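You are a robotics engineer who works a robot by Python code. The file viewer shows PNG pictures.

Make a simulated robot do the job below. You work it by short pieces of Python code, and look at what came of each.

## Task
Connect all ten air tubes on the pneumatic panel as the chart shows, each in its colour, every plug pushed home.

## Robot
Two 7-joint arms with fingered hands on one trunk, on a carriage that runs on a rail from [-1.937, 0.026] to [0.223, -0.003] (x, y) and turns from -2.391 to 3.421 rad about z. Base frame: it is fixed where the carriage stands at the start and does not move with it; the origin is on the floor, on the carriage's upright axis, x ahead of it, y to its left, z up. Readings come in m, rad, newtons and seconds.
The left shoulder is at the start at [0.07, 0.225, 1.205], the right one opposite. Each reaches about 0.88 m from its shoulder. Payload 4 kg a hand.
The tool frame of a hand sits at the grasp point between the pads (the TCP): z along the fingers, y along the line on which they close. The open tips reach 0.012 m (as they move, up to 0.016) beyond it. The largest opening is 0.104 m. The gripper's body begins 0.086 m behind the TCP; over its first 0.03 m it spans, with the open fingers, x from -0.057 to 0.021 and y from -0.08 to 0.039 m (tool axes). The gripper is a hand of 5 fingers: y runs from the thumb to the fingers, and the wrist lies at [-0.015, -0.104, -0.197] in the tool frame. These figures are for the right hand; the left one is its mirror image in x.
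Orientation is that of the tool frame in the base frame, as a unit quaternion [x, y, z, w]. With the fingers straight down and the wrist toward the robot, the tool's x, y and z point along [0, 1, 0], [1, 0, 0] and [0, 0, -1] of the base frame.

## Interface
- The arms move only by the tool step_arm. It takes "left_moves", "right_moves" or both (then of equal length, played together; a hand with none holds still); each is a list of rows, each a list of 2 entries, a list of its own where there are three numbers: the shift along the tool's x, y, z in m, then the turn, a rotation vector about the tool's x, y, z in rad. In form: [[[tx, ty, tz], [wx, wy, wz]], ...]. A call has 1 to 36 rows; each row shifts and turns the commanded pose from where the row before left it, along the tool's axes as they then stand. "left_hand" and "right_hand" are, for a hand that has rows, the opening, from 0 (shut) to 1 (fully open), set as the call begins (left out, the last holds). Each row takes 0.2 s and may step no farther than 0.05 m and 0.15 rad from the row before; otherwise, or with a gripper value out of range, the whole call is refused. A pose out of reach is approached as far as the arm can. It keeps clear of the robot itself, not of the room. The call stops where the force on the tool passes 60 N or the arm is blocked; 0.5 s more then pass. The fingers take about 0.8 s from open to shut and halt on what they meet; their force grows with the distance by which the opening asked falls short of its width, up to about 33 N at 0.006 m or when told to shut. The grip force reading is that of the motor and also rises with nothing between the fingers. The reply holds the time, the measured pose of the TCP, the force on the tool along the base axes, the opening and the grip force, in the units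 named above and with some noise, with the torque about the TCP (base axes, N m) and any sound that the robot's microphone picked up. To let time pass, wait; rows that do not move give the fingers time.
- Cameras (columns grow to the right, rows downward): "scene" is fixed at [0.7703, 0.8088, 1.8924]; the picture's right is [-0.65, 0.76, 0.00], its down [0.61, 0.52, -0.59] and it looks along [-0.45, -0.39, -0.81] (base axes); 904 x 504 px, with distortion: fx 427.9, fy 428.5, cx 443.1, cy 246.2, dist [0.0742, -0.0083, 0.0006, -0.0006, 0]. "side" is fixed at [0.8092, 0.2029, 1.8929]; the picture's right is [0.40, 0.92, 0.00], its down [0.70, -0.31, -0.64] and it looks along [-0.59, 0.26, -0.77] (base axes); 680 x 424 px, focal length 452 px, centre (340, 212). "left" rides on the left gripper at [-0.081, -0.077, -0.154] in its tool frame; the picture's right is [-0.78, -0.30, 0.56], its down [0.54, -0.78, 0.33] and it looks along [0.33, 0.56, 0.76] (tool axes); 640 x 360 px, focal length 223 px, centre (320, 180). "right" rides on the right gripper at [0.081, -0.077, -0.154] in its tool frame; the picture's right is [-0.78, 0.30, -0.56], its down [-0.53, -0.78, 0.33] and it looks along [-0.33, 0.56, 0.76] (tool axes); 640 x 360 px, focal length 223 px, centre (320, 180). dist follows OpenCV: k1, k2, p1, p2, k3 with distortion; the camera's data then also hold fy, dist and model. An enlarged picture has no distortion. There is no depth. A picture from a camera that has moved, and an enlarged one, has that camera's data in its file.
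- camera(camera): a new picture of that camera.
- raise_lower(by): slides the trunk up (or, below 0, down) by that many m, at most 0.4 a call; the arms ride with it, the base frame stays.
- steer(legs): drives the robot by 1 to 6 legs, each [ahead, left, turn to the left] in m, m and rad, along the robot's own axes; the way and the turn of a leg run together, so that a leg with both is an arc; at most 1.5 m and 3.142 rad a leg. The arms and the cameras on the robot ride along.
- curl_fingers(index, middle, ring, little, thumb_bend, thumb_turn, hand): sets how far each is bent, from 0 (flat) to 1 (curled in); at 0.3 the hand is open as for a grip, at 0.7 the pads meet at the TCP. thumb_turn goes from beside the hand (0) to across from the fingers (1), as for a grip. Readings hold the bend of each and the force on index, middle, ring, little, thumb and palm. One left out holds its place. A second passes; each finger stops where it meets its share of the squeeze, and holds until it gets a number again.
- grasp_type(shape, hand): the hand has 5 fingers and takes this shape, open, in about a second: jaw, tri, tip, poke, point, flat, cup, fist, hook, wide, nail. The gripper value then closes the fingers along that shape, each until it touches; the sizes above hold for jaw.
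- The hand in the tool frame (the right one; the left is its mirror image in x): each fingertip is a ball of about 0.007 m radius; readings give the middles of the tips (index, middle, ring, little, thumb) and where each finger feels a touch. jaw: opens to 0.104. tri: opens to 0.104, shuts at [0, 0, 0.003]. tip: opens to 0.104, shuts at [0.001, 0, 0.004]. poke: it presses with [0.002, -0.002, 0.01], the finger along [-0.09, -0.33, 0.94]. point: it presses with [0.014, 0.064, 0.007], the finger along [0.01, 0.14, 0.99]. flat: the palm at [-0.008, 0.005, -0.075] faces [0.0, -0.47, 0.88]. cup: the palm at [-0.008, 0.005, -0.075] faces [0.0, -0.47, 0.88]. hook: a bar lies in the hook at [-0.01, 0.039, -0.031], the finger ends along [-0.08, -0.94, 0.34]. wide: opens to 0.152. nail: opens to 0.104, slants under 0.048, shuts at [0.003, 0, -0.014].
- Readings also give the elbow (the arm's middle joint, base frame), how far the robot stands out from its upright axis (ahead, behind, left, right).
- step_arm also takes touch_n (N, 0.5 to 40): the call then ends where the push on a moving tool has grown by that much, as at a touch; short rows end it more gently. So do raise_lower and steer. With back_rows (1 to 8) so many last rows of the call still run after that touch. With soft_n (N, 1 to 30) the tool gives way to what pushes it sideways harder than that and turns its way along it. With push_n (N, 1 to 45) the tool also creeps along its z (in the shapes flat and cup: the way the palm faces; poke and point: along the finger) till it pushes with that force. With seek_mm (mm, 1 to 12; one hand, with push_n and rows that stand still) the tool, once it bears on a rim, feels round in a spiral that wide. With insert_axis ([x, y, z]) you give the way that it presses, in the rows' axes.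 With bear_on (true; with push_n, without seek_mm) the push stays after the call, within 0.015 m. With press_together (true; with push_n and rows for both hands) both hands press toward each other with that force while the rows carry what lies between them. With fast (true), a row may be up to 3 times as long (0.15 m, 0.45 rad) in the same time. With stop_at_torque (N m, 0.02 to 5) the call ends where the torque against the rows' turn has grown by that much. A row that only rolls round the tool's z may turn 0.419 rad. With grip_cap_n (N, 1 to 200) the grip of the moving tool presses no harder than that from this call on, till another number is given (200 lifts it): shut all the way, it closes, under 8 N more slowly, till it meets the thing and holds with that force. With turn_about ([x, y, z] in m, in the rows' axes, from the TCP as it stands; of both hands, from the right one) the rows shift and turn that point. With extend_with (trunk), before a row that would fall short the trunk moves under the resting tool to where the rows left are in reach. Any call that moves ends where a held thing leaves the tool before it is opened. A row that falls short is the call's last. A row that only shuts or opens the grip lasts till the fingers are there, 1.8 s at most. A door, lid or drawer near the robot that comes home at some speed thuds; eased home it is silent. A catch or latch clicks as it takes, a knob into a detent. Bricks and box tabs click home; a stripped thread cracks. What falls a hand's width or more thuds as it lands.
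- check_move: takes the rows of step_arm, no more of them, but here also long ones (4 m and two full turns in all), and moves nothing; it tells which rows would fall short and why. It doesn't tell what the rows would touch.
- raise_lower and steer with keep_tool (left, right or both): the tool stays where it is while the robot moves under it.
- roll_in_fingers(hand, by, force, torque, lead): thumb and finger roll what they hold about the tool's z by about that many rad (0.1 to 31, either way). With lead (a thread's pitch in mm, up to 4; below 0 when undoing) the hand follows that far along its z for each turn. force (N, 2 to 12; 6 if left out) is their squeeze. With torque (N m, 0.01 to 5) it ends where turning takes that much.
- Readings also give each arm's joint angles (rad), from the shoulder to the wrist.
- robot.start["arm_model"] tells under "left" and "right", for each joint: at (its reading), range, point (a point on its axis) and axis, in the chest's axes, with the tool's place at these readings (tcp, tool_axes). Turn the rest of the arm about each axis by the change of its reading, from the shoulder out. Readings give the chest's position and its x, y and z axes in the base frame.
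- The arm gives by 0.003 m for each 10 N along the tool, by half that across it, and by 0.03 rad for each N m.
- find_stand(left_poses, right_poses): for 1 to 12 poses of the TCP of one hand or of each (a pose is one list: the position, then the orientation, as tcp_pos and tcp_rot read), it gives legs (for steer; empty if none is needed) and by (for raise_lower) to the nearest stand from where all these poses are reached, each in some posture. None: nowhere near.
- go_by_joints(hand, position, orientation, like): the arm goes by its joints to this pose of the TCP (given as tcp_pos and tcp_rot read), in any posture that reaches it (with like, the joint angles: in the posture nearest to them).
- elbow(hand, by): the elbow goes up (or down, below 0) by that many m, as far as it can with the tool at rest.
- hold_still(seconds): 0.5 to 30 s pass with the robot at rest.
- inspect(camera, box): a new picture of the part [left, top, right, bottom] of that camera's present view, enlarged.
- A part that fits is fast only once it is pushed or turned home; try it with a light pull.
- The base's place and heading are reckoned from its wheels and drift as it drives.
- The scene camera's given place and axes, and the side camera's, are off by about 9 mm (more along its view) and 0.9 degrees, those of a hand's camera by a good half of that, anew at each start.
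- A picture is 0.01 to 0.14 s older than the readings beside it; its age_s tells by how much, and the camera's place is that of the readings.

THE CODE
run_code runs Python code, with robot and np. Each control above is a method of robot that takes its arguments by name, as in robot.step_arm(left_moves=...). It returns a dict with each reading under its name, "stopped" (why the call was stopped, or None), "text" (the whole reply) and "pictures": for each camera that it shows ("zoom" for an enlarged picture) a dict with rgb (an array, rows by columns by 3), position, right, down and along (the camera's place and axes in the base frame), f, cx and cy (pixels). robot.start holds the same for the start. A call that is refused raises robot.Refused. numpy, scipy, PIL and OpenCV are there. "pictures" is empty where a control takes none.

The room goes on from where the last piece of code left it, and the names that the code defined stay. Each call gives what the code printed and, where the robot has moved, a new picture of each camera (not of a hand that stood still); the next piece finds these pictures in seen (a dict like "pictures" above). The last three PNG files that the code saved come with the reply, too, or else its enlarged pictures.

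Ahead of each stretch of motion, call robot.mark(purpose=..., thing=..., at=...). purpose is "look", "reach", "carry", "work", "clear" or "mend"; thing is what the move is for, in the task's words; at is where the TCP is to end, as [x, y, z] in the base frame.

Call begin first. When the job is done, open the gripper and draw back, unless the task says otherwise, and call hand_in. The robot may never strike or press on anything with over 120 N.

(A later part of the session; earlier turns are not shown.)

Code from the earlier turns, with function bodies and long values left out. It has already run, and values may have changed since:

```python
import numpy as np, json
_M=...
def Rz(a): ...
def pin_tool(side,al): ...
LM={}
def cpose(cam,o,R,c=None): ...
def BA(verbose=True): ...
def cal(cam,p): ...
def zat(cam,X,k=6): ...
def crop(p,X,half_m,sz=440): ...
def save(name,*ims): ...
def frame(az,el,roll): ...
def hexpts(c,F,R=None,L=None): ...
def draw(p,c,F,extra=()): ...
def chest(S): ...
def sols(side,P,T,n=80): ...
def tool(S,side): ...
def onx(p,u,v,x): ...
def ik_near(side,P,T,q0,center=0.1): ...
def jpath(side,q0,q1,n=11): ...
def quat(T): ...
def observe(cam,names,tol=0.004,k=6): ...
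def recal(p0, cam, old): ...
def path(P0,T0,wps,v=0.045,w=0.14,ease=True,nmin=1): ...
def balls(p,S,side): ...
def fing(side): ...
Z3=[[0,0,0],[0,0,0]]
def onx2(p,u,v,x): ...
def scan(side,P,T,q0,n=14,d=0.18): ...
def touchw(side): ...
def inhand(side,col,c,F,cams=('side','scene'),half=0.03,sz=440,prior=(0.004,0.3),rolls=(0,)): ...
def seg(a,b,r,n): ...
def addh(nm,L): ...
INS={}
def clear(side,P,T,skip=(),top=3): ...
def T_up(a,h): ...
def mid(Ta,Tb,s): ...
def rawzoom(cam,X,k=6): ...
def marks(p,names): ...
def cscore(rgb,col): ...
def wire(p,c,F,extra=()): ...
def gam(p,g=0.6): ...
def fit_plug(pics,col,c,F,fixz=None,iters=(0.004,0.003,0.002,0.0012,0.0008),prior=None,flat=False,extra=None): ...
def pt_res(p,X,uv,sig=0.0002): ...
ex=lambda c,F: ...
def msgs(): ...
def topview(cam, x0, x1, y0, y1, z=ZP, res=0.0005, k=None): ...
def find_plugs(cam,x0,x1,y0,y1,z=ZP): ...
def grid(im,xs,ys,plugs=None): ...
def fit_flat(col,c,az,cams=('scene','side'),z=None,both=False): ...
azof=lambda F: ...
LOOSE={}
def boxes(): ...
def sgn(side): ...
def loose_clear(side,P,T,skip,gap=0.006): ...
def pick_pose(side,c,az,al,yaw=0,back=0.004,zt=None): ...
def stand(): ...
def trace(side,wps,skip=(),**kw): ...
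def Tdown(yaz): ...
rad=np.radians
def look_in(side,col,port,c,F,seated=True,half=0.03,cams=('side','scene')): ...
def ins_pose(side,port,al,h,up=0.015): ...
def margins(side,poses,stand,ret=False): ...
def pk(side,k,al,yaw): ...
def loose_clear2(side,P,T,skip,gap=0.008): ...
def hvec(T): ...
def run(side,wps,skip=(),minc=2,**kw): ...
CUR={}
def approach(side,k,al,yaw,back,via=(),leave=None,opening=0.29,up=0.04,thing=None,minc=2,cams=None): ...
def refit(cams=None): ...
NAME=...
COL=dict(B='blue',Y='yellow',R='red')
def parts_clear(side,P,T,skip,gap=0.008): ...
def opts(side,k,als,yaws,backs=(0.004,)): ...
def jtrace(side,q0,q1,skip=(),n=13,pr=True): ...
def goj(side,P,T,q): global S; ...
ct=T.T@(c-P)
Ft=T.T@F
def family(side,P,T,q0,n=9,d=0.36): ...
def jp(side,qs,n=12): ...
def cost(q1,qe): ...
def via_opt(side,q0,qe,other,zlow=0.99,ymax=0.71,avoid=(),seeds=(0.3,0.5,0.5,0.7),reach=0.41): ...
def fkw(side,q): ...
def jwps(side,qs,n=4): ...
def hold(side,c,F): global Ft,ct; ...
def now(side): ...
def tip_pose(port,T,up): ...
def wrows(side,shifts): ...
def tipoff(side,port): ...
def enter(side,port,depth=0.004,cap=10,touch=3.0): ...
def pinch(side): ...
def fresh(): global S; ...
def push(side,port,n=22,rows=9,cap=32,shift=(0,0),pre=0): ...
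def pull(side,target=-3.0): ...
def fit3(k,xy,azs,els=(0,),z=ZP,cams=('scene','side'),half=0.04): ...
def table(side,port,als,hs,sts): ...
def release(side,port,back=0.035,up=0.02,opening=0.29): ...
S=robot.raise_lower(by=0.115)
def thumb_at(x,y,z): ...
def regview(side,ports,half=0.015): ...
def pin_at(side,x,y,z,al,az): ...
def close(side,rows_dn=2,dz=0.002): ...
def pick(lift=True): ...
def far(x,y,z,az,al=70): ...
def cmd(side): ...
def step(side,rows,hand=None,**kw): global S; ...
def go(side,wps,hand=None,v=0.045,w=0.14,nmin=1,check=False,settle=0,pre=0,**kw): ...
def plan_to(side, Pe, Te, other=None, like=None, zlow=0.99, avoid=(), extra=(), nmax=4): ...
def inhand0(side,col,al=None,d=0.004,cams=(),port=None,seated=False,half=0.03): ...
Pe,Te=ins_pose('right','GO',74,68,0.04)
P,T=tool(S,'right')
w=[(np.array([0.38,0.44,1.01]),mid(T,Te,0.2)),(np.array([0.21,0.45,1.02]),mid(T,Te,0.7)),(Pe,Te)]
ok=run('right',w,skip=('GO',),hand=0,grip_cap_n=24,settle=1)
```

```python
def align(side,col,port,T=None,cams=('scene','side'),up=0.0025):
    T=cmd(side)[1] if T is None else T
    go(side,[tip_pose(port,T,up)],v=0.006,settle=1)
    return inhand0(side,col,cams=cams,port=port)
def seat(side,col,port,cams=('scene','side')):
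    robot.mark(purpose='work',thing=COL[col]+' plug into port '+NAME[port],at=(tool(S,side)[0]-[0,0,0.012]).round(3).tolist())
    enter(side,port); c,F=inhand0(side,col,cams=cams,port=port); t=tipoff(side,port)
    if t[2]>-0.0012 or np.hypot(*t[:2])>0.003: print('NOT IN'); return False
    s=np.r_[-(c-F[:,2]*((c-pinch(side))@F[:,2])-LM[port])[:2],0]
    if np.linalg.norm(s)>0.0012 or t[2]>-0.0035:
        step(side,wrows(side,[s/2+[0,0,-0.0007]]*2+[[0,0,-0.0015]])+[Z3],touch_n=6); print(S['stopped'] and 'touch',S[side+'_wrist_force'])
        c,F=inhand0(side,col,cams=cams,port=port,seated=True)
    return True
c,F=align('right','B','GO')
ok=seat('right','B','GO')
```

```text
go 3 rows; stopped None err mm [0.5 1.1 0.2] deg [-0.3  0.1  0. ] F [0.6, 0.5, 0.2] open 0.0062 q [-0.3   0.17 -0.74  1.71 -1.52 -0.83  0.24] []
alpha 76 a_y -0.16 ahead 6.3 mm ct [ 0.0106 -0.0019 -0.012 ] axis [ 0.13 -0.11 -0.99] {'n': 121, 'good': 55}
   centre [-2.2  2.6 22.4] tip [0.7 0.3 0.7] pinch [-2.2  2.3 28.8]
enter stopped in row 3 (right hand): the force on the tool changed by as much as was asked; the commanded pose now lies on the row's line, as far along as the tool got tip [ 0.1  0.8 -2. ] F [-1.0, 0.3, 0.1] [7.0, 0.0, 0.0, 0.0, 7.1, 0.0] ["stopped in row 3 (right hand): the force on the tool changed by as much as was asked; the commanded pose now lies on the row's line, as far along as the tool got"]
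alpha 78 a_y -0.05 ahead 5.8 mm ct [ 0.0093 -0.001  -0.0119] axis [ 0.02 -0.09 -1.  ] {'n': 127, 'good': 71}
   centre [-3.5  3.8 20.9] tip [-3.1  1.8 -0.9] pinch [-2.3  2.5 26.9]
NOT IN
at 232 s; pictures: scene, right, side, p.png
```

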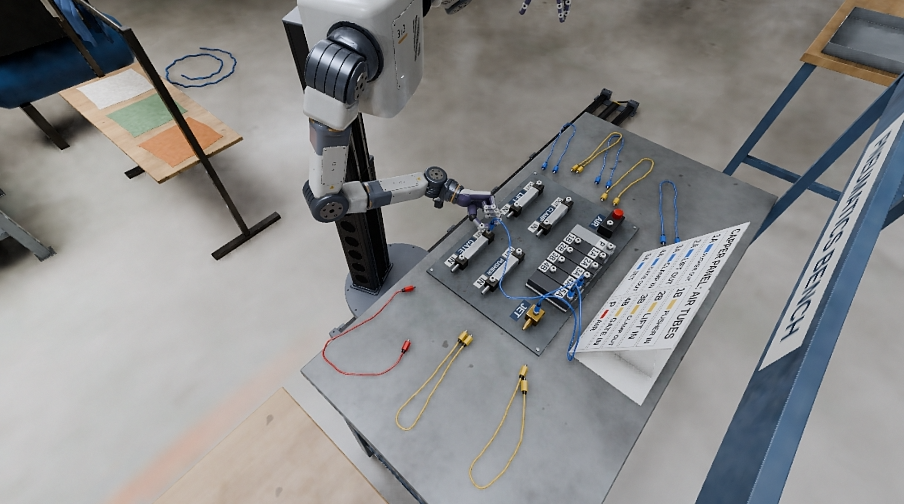

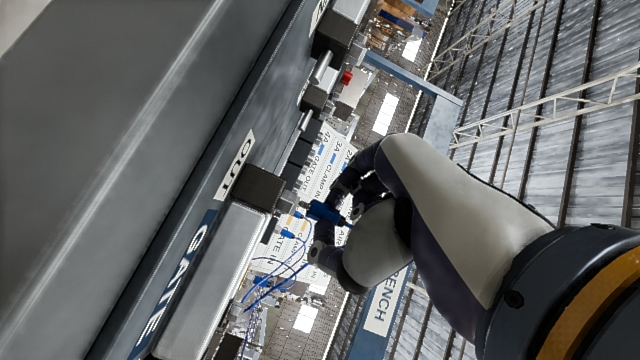

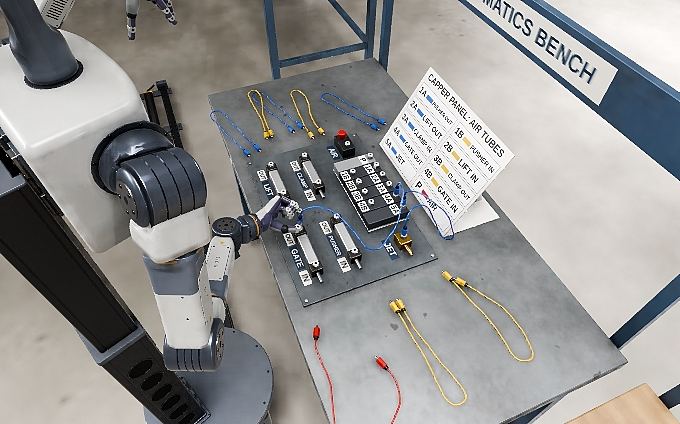

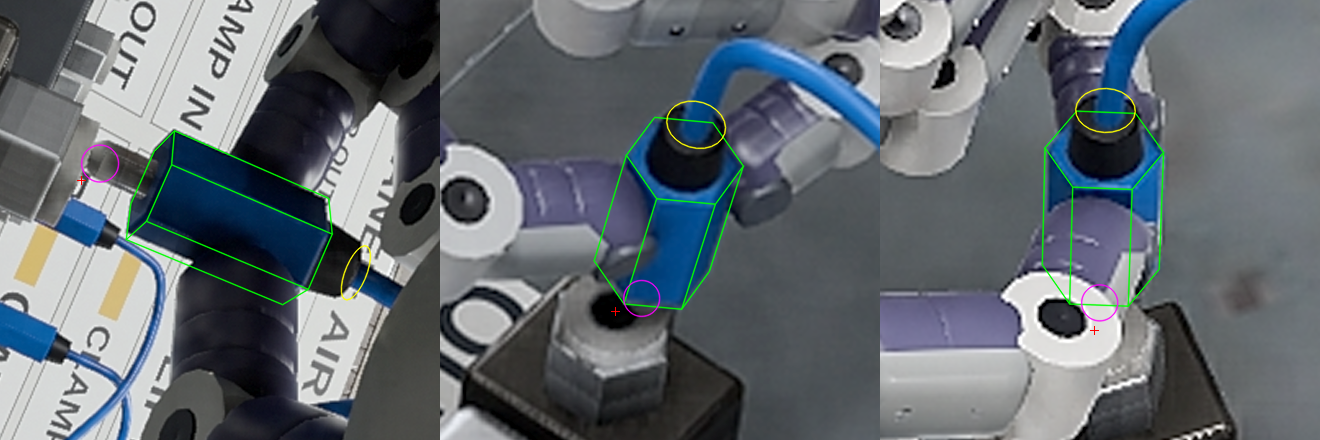

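```python
def enter(side,port,depth=0.004,touch=3.5):
    t=tipoff(side,port); up=max(0,0.001-t[2]) if np.hypot(*t[:2])>0.0015 else 0; lat=np.r_[-t[:2],up]; dz=t[2]+up+depth; n=max(2,int(np.ceil(dz/0.003)))
    step(side,wrows(side,[lat,[0,0,0]]+[[0,0,-dz/n]]*n),touch_n=touch)
    print('enter',S['stopped'] and 'touch','tip',np.round(tipoff(side,port)*1e3,1),'F',S[side+'_wrist_force'],S[side+'_finger forces'])
ok=seat('right','B','GO')
```

```text
enter None tip [-0.8  0.4 -3.5] F [-0.5, -0.3, 2.0] [5.6, 0.1, 0.0, 0.1, 5.4, 0.0]
alpha 79 a_y -0.05 ahead 4.2 mm ct [ 0.0076 -0.0024 -0.012 ] axis [ 0.01 -0.09 -1.  ] {'n': 128, 'good': 74}
   centre [ 0.1  2.1 20.1] tip [ 0.4  0.1 -1.9] pinch [-0.2  1.  24.4]
None [-0.3, 1.6, 5.1]
alpha 73 a_y -0.05 ahead 5.8 mm ct [ 0.0082 -0.0001 -0.0112] axis [ 0.06  0.   -1.  ] {'n': 147, 'good': 77}
   centre [-0.6  0.1 18.9] tip [ 0.7  0.2 -3. ] pinch [ 0.8 -2.6 24.8]
at 234 s; pictures: scene, right, side, p.png
```

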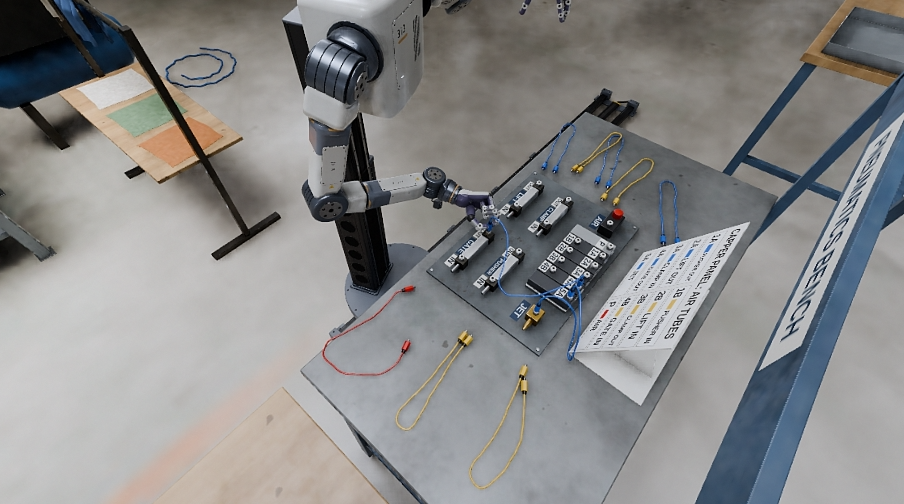

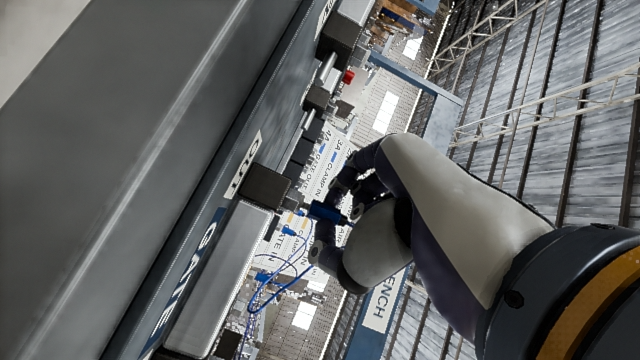

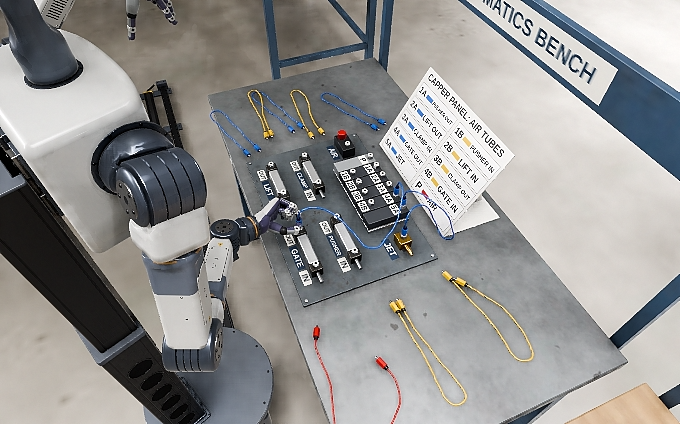

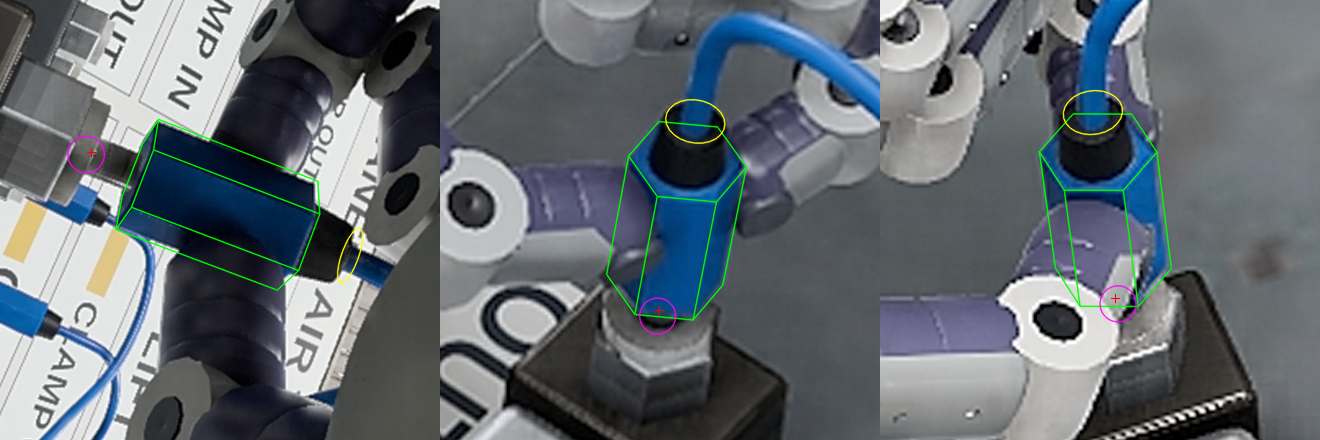

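```python
def home(side,col,port,ff=0.0015,cams=('scene','side'),tries=3):
    P,T=tool(S,side); s=-T[:2,1]*ff
    sn=push(side,port,n=22,rows=5,shift=s,pre=2)
    for i in range(tries):
        c,F=inhand0(side,col,cams=cams,port=port,seated=True)
        if sn or i==tries-1: break
        lean=-F[:2,2]/abs(F[2,2]); print('lean',np.round(lean,3))
        if S[side+'_opening']<0.002 or np.hypot(*lean)>0.3: break
        sn=push(side,port,n=23,rows=4,shift=-lean*0.028)
    return sn
sn=home('right','B','GO'); print(sn)
```

```text
push None [0.0, 1.2, 21.0] [28.7, 0.1, 0.0, 0.0, 27.8, 0.0] 0.006 pinch off [ 0.6 -1.2 16.7] ['heard: snap']
alpha 72 a_y -0.09 ahead 4.4 mm ct [ 0.0063 -0.0001 -0.0126] axis [ 0.09  0.01 -1.  ] {'n': 130, 'good': 67}
   centre [-0.7  0.1 12.2] tip [ 1.3  0.4 -9.7] pinch [ 0.6 -1.2 16.7]
True
at 236 s; pictures: scene, right, side, p.png
```

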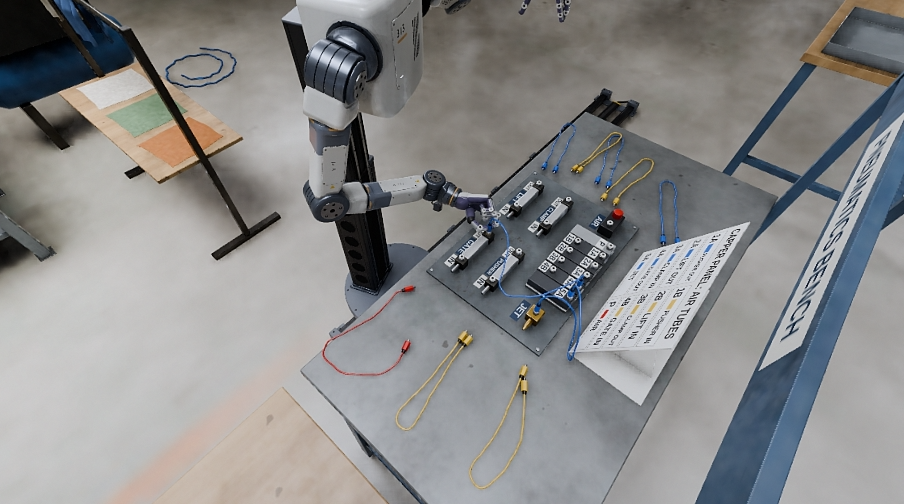

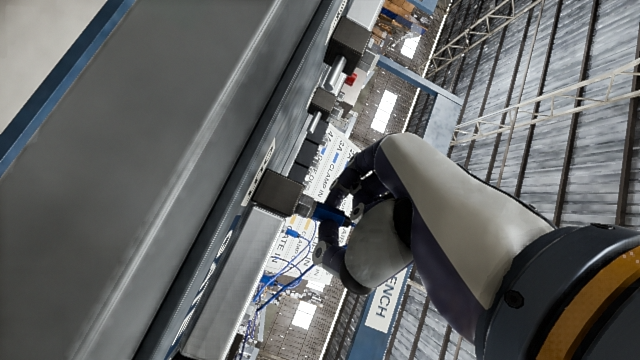

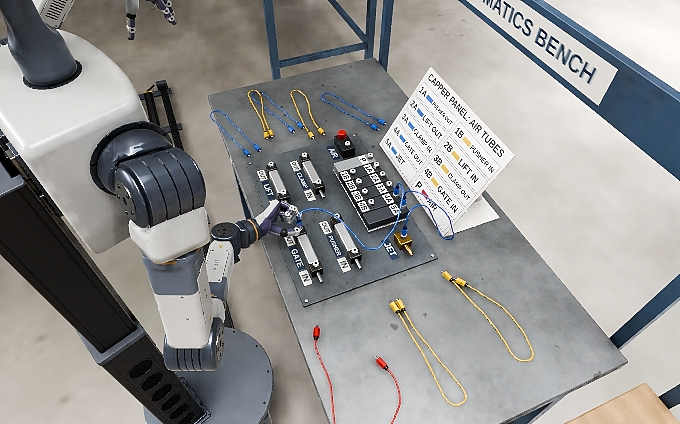

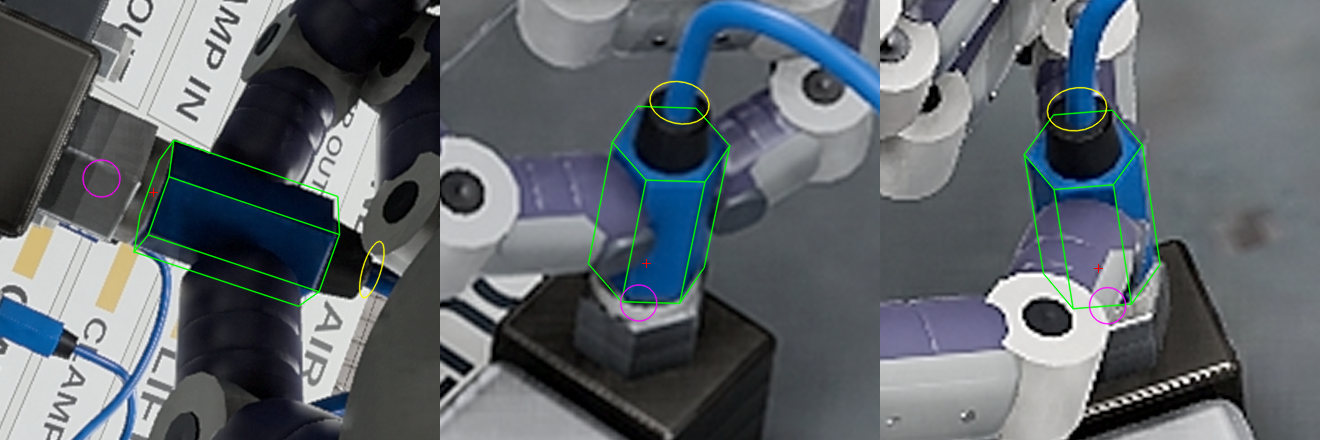

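```python
pull('right'); INS['GO']='B'; LOOSE.pop('B1a',None)
c,F=inhand0('right','B',cams=('scene','side'),port='GO',seated=True)
fit3('Y1a',(0.367,0.547),184); fit3('Y1b',(0.367,0.564),182)
ca,Fa=LOOSE['Y1a']; aa=azof(Fa); ua=hvec(np.c_[np.zeros((3,2)),Fa[:,2]])
st_=ca+ua*0.043; Ps,Ts=pin_at('right',st_[0],st_[1],0.895,84,aa+22)
P,T=tool(S,'right'); w0=(P-hvec(T)*0.03+[0,0,0.02],T)
w=[w0,(np.array([0.16,0.37,1.0]),mid(T,Ts,0.3)),(np.array([0.30,0.48,0.98]),mid(T,Ts,0.8)),(Ps,Ts)]
print(go('right',w,check=True)); trace('right',w,('GO*',))
```

```text
pull [0.2, 0.6, -9.9] [] pinch rose 3.7
alpha 73 a_y 0.05 ahead 6.2 mm ct [ 0.0094 -0.0017 -0.0119] axis [-0.04  0.02 -1.  ] {'n': 139, 'good': 66}
   centre [ 1.6  0.2 14.3] tip [ 0.7  0.6 -7.7] pinch [ 1.8 -0.9 20.4]
Y1a [0.3668 0.5473 0.8666] az 185 el 0 {'n': 133, 'good': 109}
Y1b [0.3672 0.5641 0.8665] az 182 el 0 {'n': 130, 'good': 91}
(['every row is in reach'], 15)
38:thumb/cylG 59:idx/cylG 77:idx/cylG 93:idx/cylG 97:thumb/GI 93:thumb/GI 89:thumb/GI 89:idx/GI 96:idx/GI 102:idx/PI 102:idx/PI 96:idx/rodP 77:idx/plate 40:idx/plate 27:idx/plate
at 238 s; pictures: scene, right, side, p.png
```

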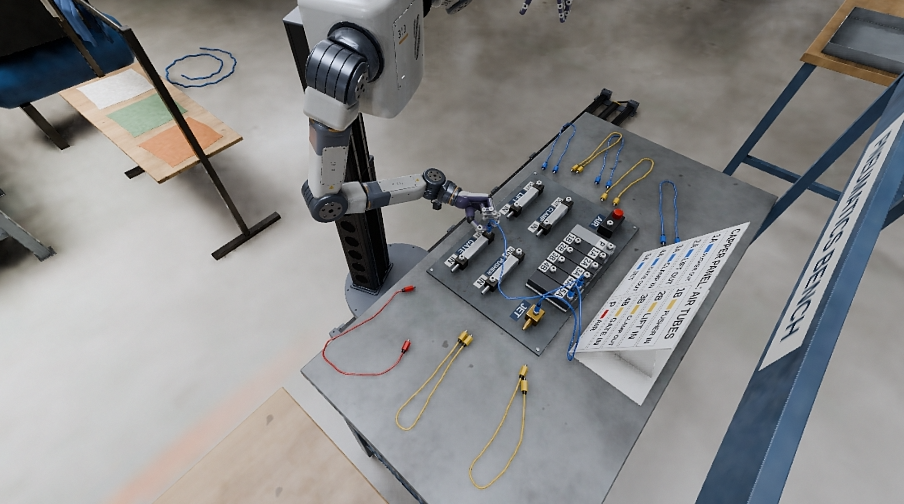

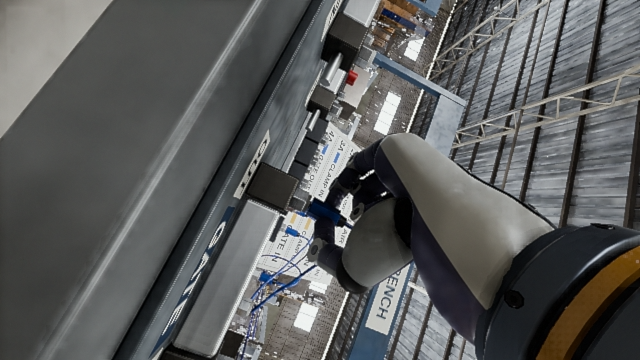

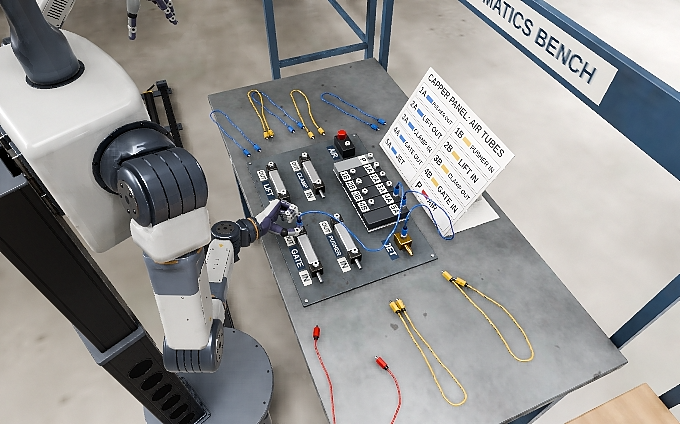

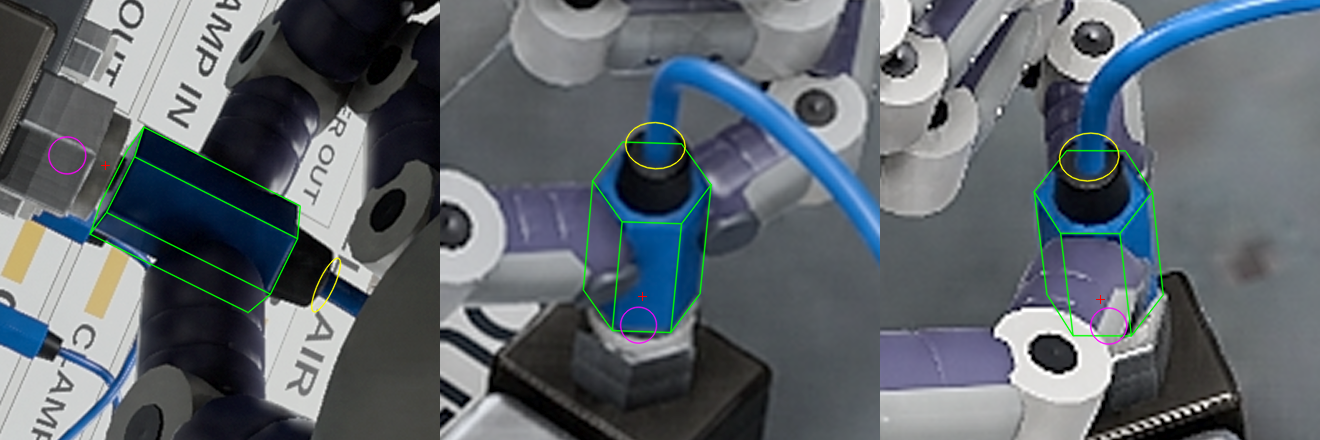

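```python
def pull(side,target=-2.0):
    P,T=tool(S,side); f0=S[side+'_wrist_force'][2]; z0=pinch(side)[2]; d=max(0,f0/2.8)*1e-3; n=int(np.ceil(d/0.004))
    step(side,wrows(side,[[0,0,d/max(n,1)]]*n+[[0,0,0.0012]]*9),touch_n=float(np.clip(f0-target,1,40))); print('pull',S[side+'_wrist_force'],S['stopped'] and 'touch','pinch rose',np.round((pinch(side)[2]-z0)*1e3,1))
def standing(port,col,cams=('scene','side'),name='s.png'):
    c=LM[port]+[0,0,0.0125]; pics=[crop(zat(k,c,6 if k in('scene','side') else 4),c,0.028,360) for k in cams]; F0=np.array([[1,0,0],[0,-1,0],[0,0,-1.]])
    ex=lambda c,F:((c+F[:,2]*(c[2]-LM[port][2]+0.001)-LM[port])[:2]/0.0003)
    c,F,i=max((fit_plug(pics,col,c,F0@Rz(r),prior=(0.004,0.06),extra=ex) for r in(0,0.35,-0.35)),key=lambda r:r[2]['good'])
    print(port,'centre',np.round((c-LM[port])*1e3,1),np.round(F[:,2],2),i); ims=[wire(gam(p,0.85),c,F,[LM[port]]) for p in pics]
    if name: save(name,*ims)
    return ims
robot.mark(purpose='clear',thing='plug in GATE OUT',at=w0[0].round(3).tolist())
step('right',[Z3]*2,hand=0.24)
robot.mark(purpose='reach',thing='yellow air tube plug',at=pk('right','Y1a',84,22)[0].round(3).tolist())
ok=run('right',w,skip=('GO*',),settle=1)
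standing('GO','B')
CUR.update(side='right',k='Y1a',al=84,yaw=22,back=0.005); refit(('right',))
```

```text
38:thumb/cylG 59:idx/cylG 78:idx/cylG 93:idx/cylG 97:thumb/GI 93:thumb/GI 89:thumb/GI 89:idx/GI 96:idx/GI 102:idx/PI 102:idx/PI 96:idx/rodP 77:idx/plate 40:idx/plate 27:idx/plate
go 16 rows; stopped None err mm [ 1.3 -0.2  3.2] deg [0.1 0.  0.2] F [0.5, -0.2, 0.7] open 0.0255 q [-0.17  0.93 -0.34  1.64  0.8  -0.53  0.24] []
GO centre [ 0.1  0.8 14. ] [-0.03 -0.04 -1.  ] {'n': 118, 'good': 108}
Y1a [0.3664 0.5483 0.8667] moved [-0.3  1.   0.1] az 181 el -4 {'n': 11, 'good': 8}
at 245 s; pictures: scene, right, side, s.png, p.png
```

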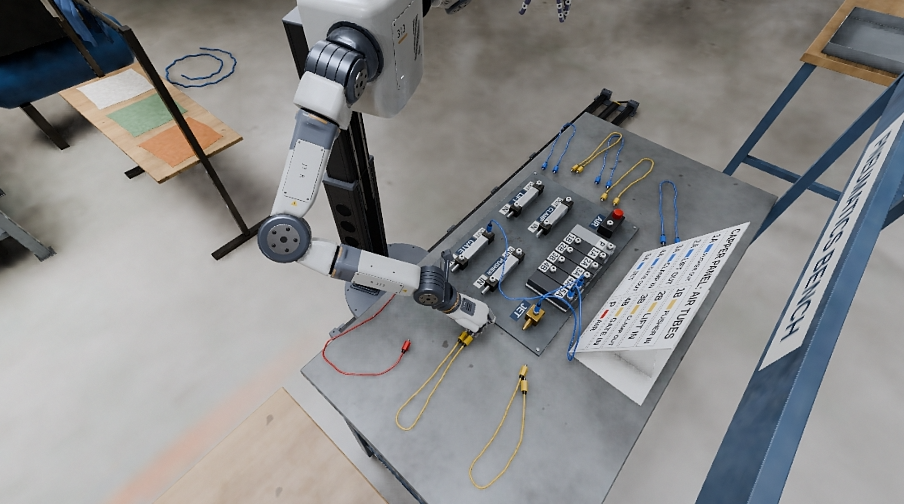

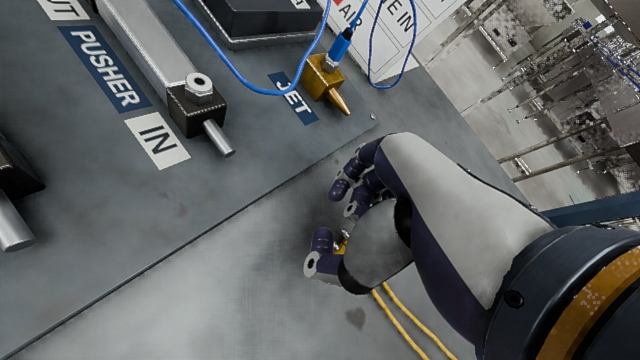

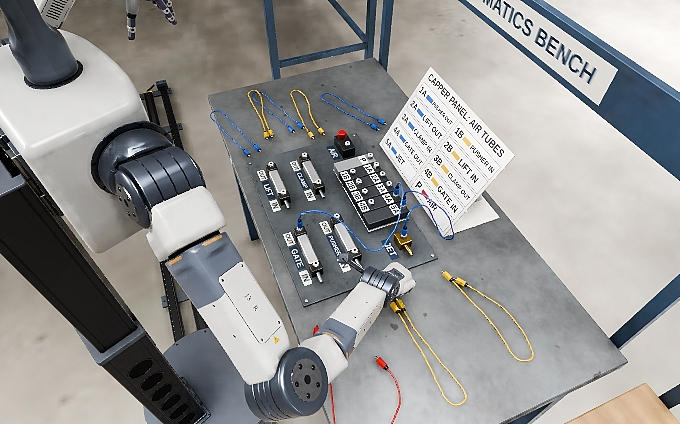

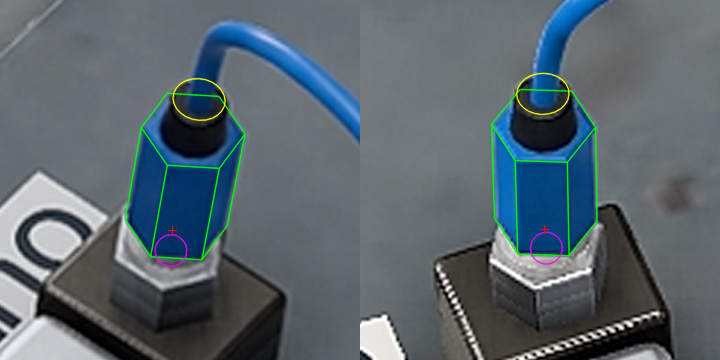

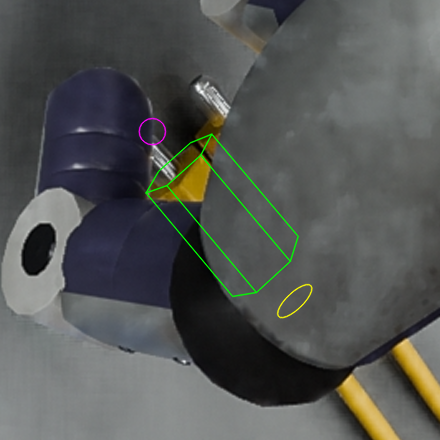

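```python
ims=[]
for p_ in('A4','A5','JET','GO'): ims.append(np.vstack(standing(p_,'B',name=None)))
save('s.png',*ims)
```

```text
A4 centre [ 0.4 -0.  12.3] [-0.03  0.   -1.  ] {'n': 100, 'good': 65}
A5 centre [ 0.2 -0.2 11.9] [-0.03  0.02 -1.  ] {'n': 120, 'good': 84}
JET centre [-0.4  0.  12.2] [ 0.03  0.   -1.  ] {'n': 120, 'good': 89}
GO centre [ 0.1  0.8 14. ] [-0.03 -0.04 -1.  ] {'n': 118, 'good': 106}
at 245 s; pictures: s.png
```

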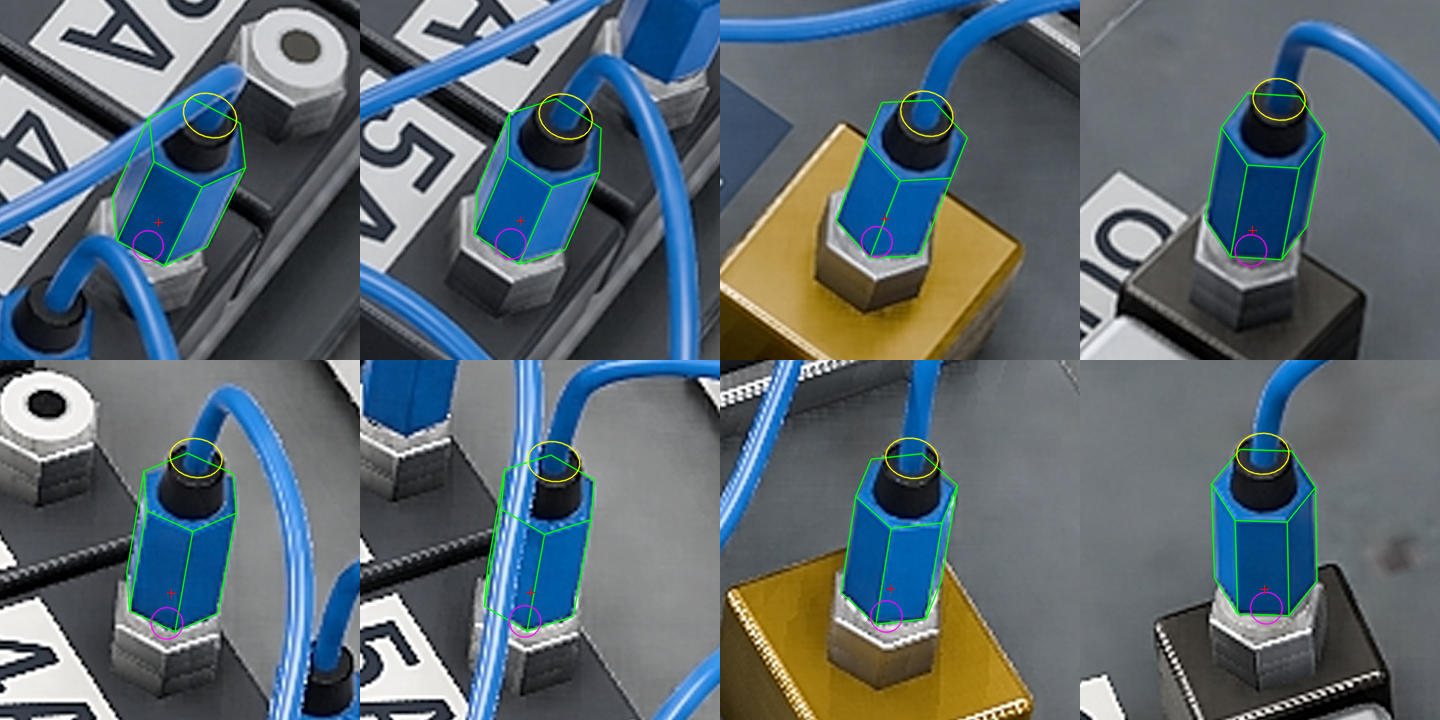

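```python
LOOSE['Y1a']=(ca,Fa)
e_=ca-ua*0.006
w=[pin_at('right',st_[0],st_[1],0.874,84,aa+22),pin_at('right',st_[0]+0.012,st_[1]+0.001,0.871,84,aa+22),pin_at('right',e_[0],e_[1],0.871,84,aa+22)]
go('right',w,v=0.012,settle=1,touch_n=6); touchw('right')
X=pinch('right'); save('t.png',gam(crop(zat('right',X,2.5),X,0.045,500),0.8),*[crop(zat(k,X,4),X,0.09,500) for k in('scene','side')])
c,F=inhand0('right','Y',84,0.005)
```

```text
go 8 rows; stopped None err mm [-0.8 -1.3  1.9] deg [0.1 0.  0.4] F [-0.5, -0.6, 0.0] open 0.0255 q [-0.15  1.01 -0.44  1.5   1.04 -0.36  0.06] []
P [0.3726 0.5473 0.8584] tips [0.3633 0.5654 0.8724 0.3813 0.528  0.8737] touch []
alpha 81 a_y 0.25 ahead 5.0 mm ct [ 0.0069 -0.0003 -0.0122] axis [-0.98 -0.21 -0.06] {'n': 55, 'good': 27}
at 248 s; pictures: scene, right, side, t.png, p.png
```

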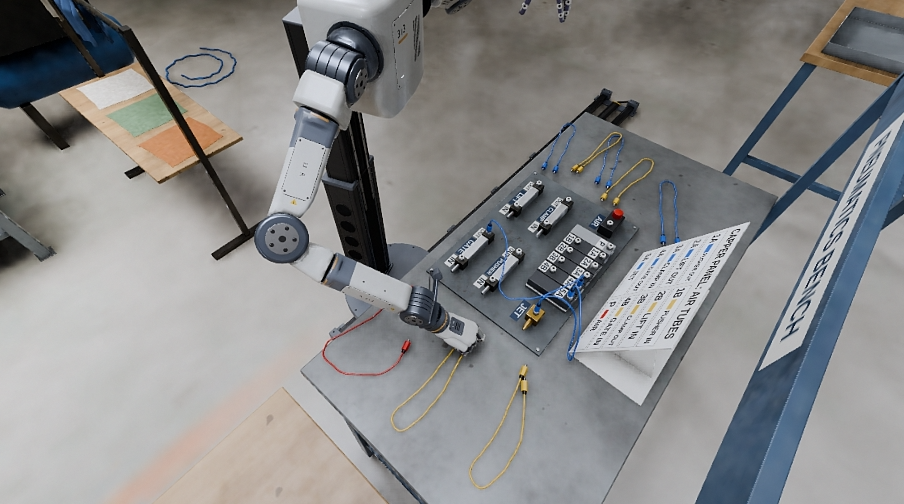

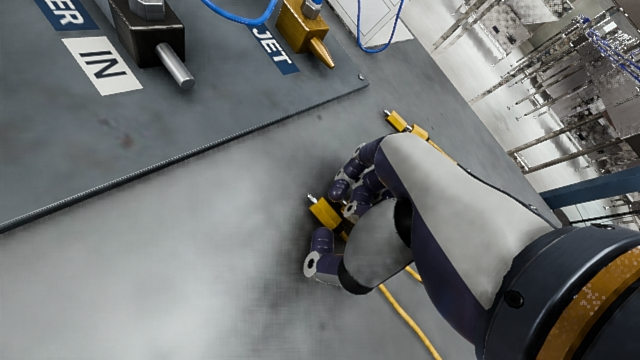

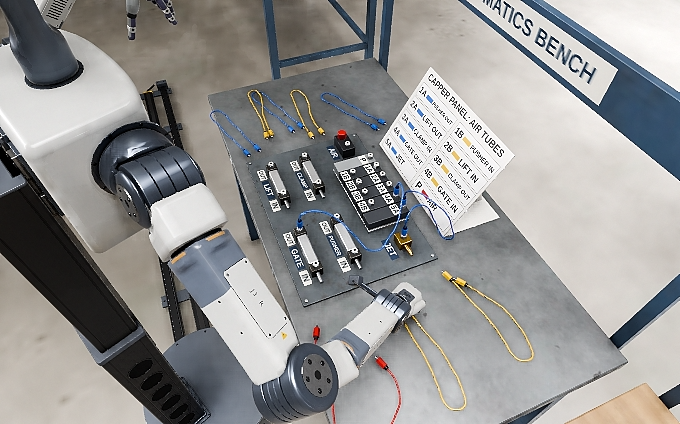

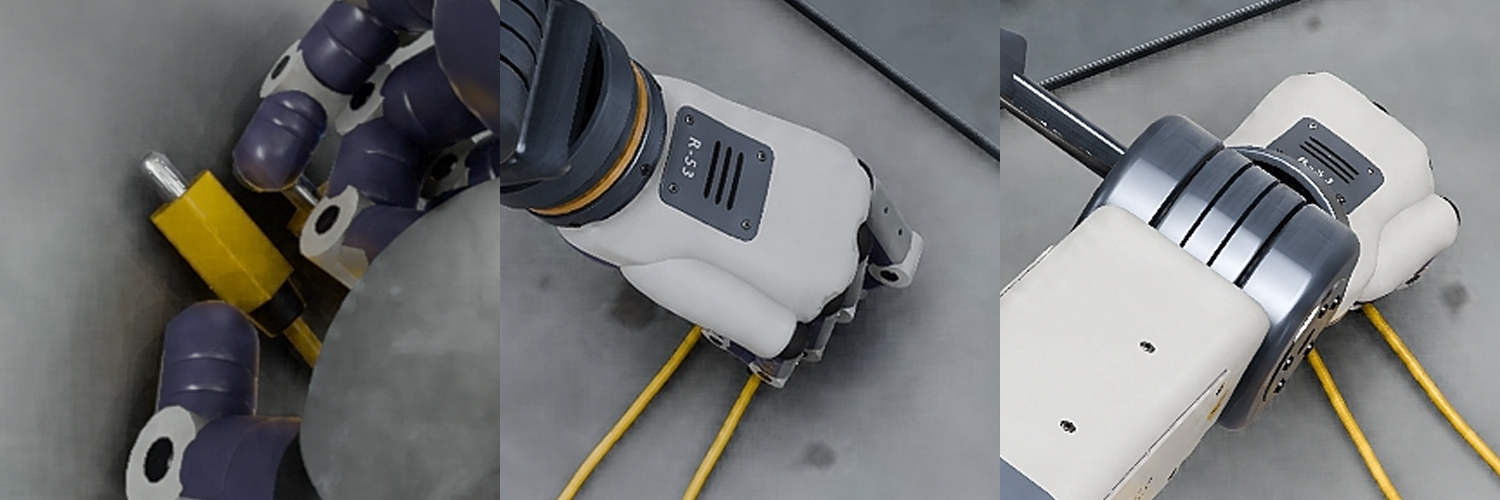

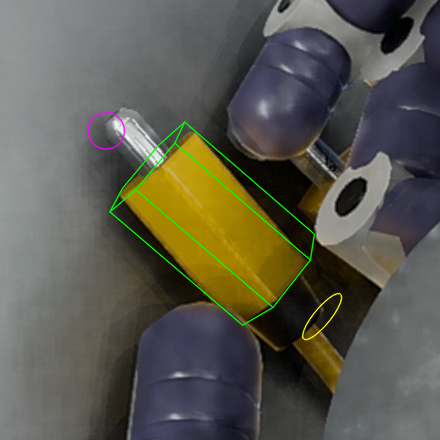

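```python
def fitlie(side,k,xy=None,az=None):
    c0,F0=LOOSE[k]; c0=c0 if xy is None else np.r_[xy,c0[2]]; az=azof(F0) if az is None else az
    pics=[crop(zat(side,c0,3),c0,0.035,440)]
    c,F,i=max((fit_plug(pics,k[0],c0,frame(rad(az+d),0,r),fixz=0.8665,prior=(0.006,0.25),extra=lambda c,F:[F[2,2]/0.03]) for d in(0,-10,10) for r in(0,0.5)),key=lambda r:r[2]['good'])
    LOOSE[k]=(c,F); pn=pinch(side); print(k,c,'az',round(azof(F)),'ahead of pinch %.1f lateral %.1f'%(1e3*(c-pn)[:2]@F[:2,2],1e3*np.cross(F[:2,2],(c-pn)[:2])),i); save('p.png',wire(gam(pics[0],0.8),c,F)); return c,F
c,F=fitlie('right','Y1a')
aa2=azof(F); e_=c-hvec(np.c_[np.zeros((3,2)),F[:,2]])*0.005
go('right',[pin_at('right',e_[0],e_[1],0.8705,84,aa2+10)],v=0.005,w=0.08,touch_n=6)
close('right',1); c,F=inhand0('right','Y',84,0.005)
```

```text
Y1a [0.3687 0.547  0.8665] az 185 ahead of pinch 3.6 lateral -0.6 {'n': 70, 'good': 60}
go 4 rows; stopped None err mm [-1.7 -1.5  0.9] deg [ 0.2  0.2 -0. ] F [-0.2, -0.7, -0.2] open 0.0255 q [-0.26  0.86 -0.22  1.56  0.69 -0.5   0.37] []
P [0.3739 0.5479 0.8523] tips [0.3684 0.5675 0.8664 0.3786 0.5273 0.8676] touch [[0.3681, 0.5659, 0.8595], None, None, None, [0.383, 0.5263, 0.86]]
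[0.4, -0.2, 2.9]
{'opening': 0.0108, 'finger_force': 5.1, 'finger forces': [6.3, 0.2, 0.1, 0.1, 5.9, 0.0], 'bend': [0.74, 0.99, 1.0, 1.0, 0.5, 1.0], 'touch': [[0.004, 0.0091, -0.0114], None, None, None, [0.0019, -0.0092, -0.0135]], 'wrist_force': [0.6, -0.8, 3.8], 'wrist_torque': [0.02, 0.01, -0.02]} tips [0.0041, 0.012, -0.014] [0.0032, -0.0135, -0.0145] stopped None
P [0.3741 0.5484 0.8522] tips [0.3685 0.5592 0.8666 0.3761 0.5349 0.8669] touch [[0.369, 0.5564, 0.864], None, None, None, [0.3761, 0.5393, 0.8658]]
alpha 86 a_y 0.10 ahead 3.2 mm ct [ 0.0069 -0.0012 -0.0148] axis [-0.99 -0.17  0.04] {'n': 56, 'good': 46}
at 252 s; pictures: scene, right, side, p.png
```

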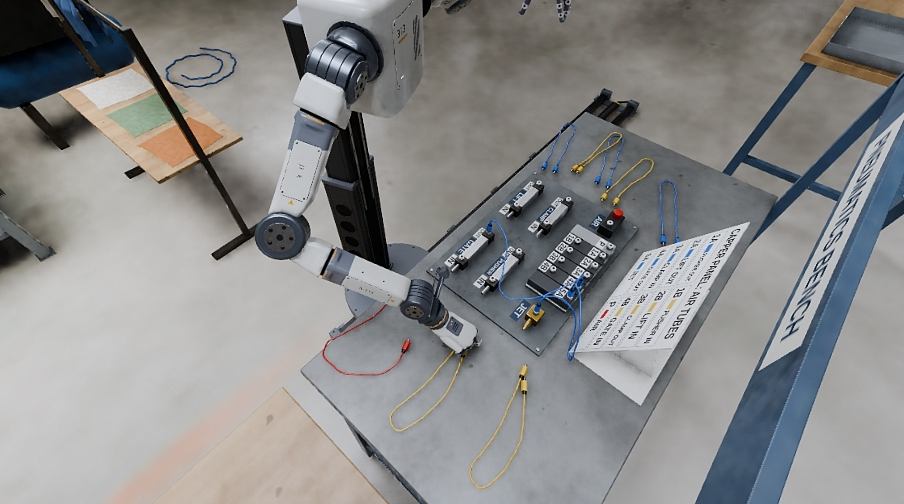

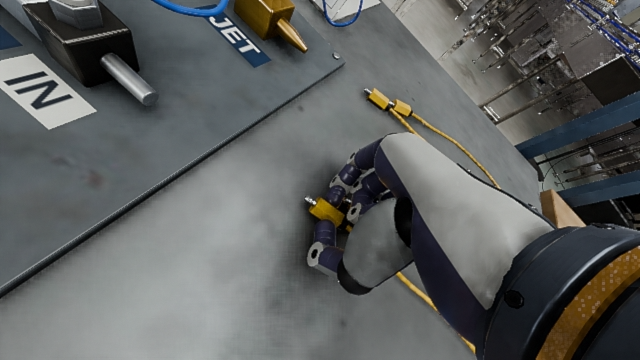

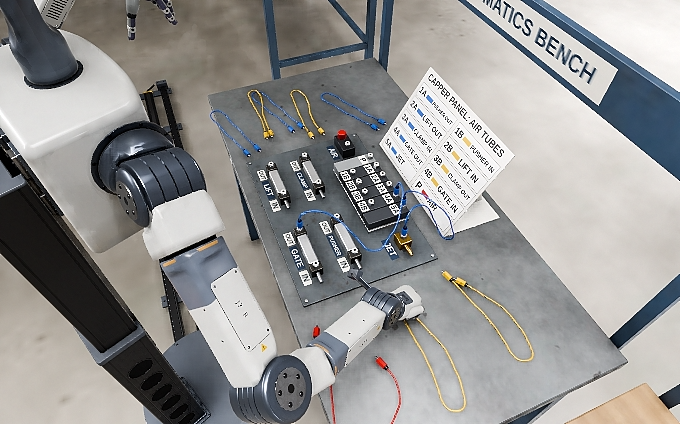

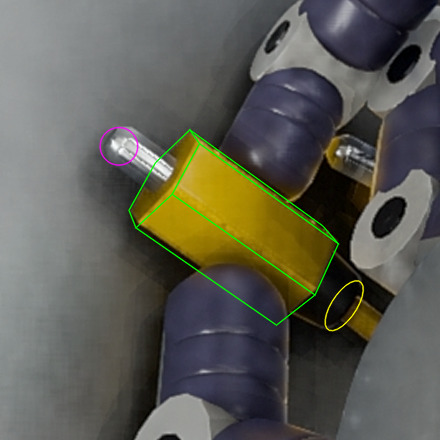

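```python
table('right','GI',(80,88),range(40,110,10),[stand()])
Pe,Te=ins_pose('right','GI',84,65,0.036)
robot.mark(purpose='carry',thing='yellow air tube plug to GATE IN',at=ins_pose('right','GI',84,65,0.016)[0].round(3).tolist())
step('right',wrows('right',[[0,0,0.008]]*3),hand=0,grip_cap_n=12); fing('right')
P,T=tool(S,'right')
w=[(np.array([0.34,0.53,0.99]),mid(T,Te,0.25)),(np.array([0.25,0.46,1.0]),mid(T,Te,0.75)),(Pe,Te)]
print(go('right',w+[ins_pose('right','GI',84,65,0.012)],check=True))
ok=run('right',w,skip=('GI',),hand=0,grip_cap_n=24,settle=1); fing('right')
if ok: c,F=inhand0('right','Y',88,0.004,cams=('scene','side'),port='GI')
```

```text
right GI 80 40:17t 50:17t 60:17t 70:17t 80:17t 90:17t 100:17t
      [0.12 1.93 1.42] [0.6 0.7 0.8 0.7 0.7 0.7 0.8]
right GI 88 40:10p 50:15i 60:16i 70:16i 80:17i 90:17i 100:10c
      [0.12 1.93 1.42] [0.6 0.7 0.8 0.8 0.8 0.8 0.8]
{'opening': 0.0089, 'finger_force': 12.1, 'finger forces': [10.2, 0.1, 0.0, 0.0, 10.2, 0.0], 'bend': [0.75, 1.0, 1.0, 1.0, 0.5, 1.0], 'touch': [[0.0053, 0.0058, -0.0147], None, None, None, [0.0021, -0.009, -0.0141]], 'wrist_force': [0.9, -0.2, 0.5], 'wrist_torque': [0.0, -0.03, -0.02]} tips [0.0041, 0.0105, -0.0139] [0.0019, -0.0139, -0.0149] stopped None
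(['every row is in reach'], 15)
51:thumb/table 95:thumb/table 126:thumb/table 133:thumb/plate 126:idx/rodP 119:idx/PI 110:idx/PI 102:idx/PI 97:idx/PI 96:idx/PI 91:thumb/cylG 70:thumb/cylG 46:thumb/cylG 37:thumb/cylG
go 15 rows; stopped None err mm [-1.6 -0.2  0.1] deg [-0.4 -0.1 -0.1] F [-0.6, 0.2, -1.3] open 0.0075 q [-0.45  0.42 -0.67  1.78 -1.74 -0.94  0.49] []
{'opening': 0.0075, 'finger_force': 23.5, 'finger forces': [21.1, 0.0, 0.0, 0.0, 21.2, 0.0], 'bend': [0.75, 1.0, 1.0, 1.0, 0.5, 1.0], 'touch': [[0.0031, 0.0065, -0.015], None, None, None, [0.0018, -0.0084, -0.0144]], 'wrist_force': [-0.6, 0.2, -1.3], 'wrist_torque': [0.04, -0.04, 0.04]} tips [0.0039, 0.0085, -0.0136] [0.0039, -0.0131, -0.016] stopped None
alpha 86 a_y 0.03 ahead 1.9 mm ct [ 0.0056 -0.0009 -0.0122] axis [-0.04 -0.03 -1.  ] {'n': 114, 'good': 71}
   centre [-0.4  1.1 32.8] tip [-1.4  0.6 10.8] pinch [-0.2 -1.6 34.8]
at 257 s; pictures: scene, right, side, p.png
```

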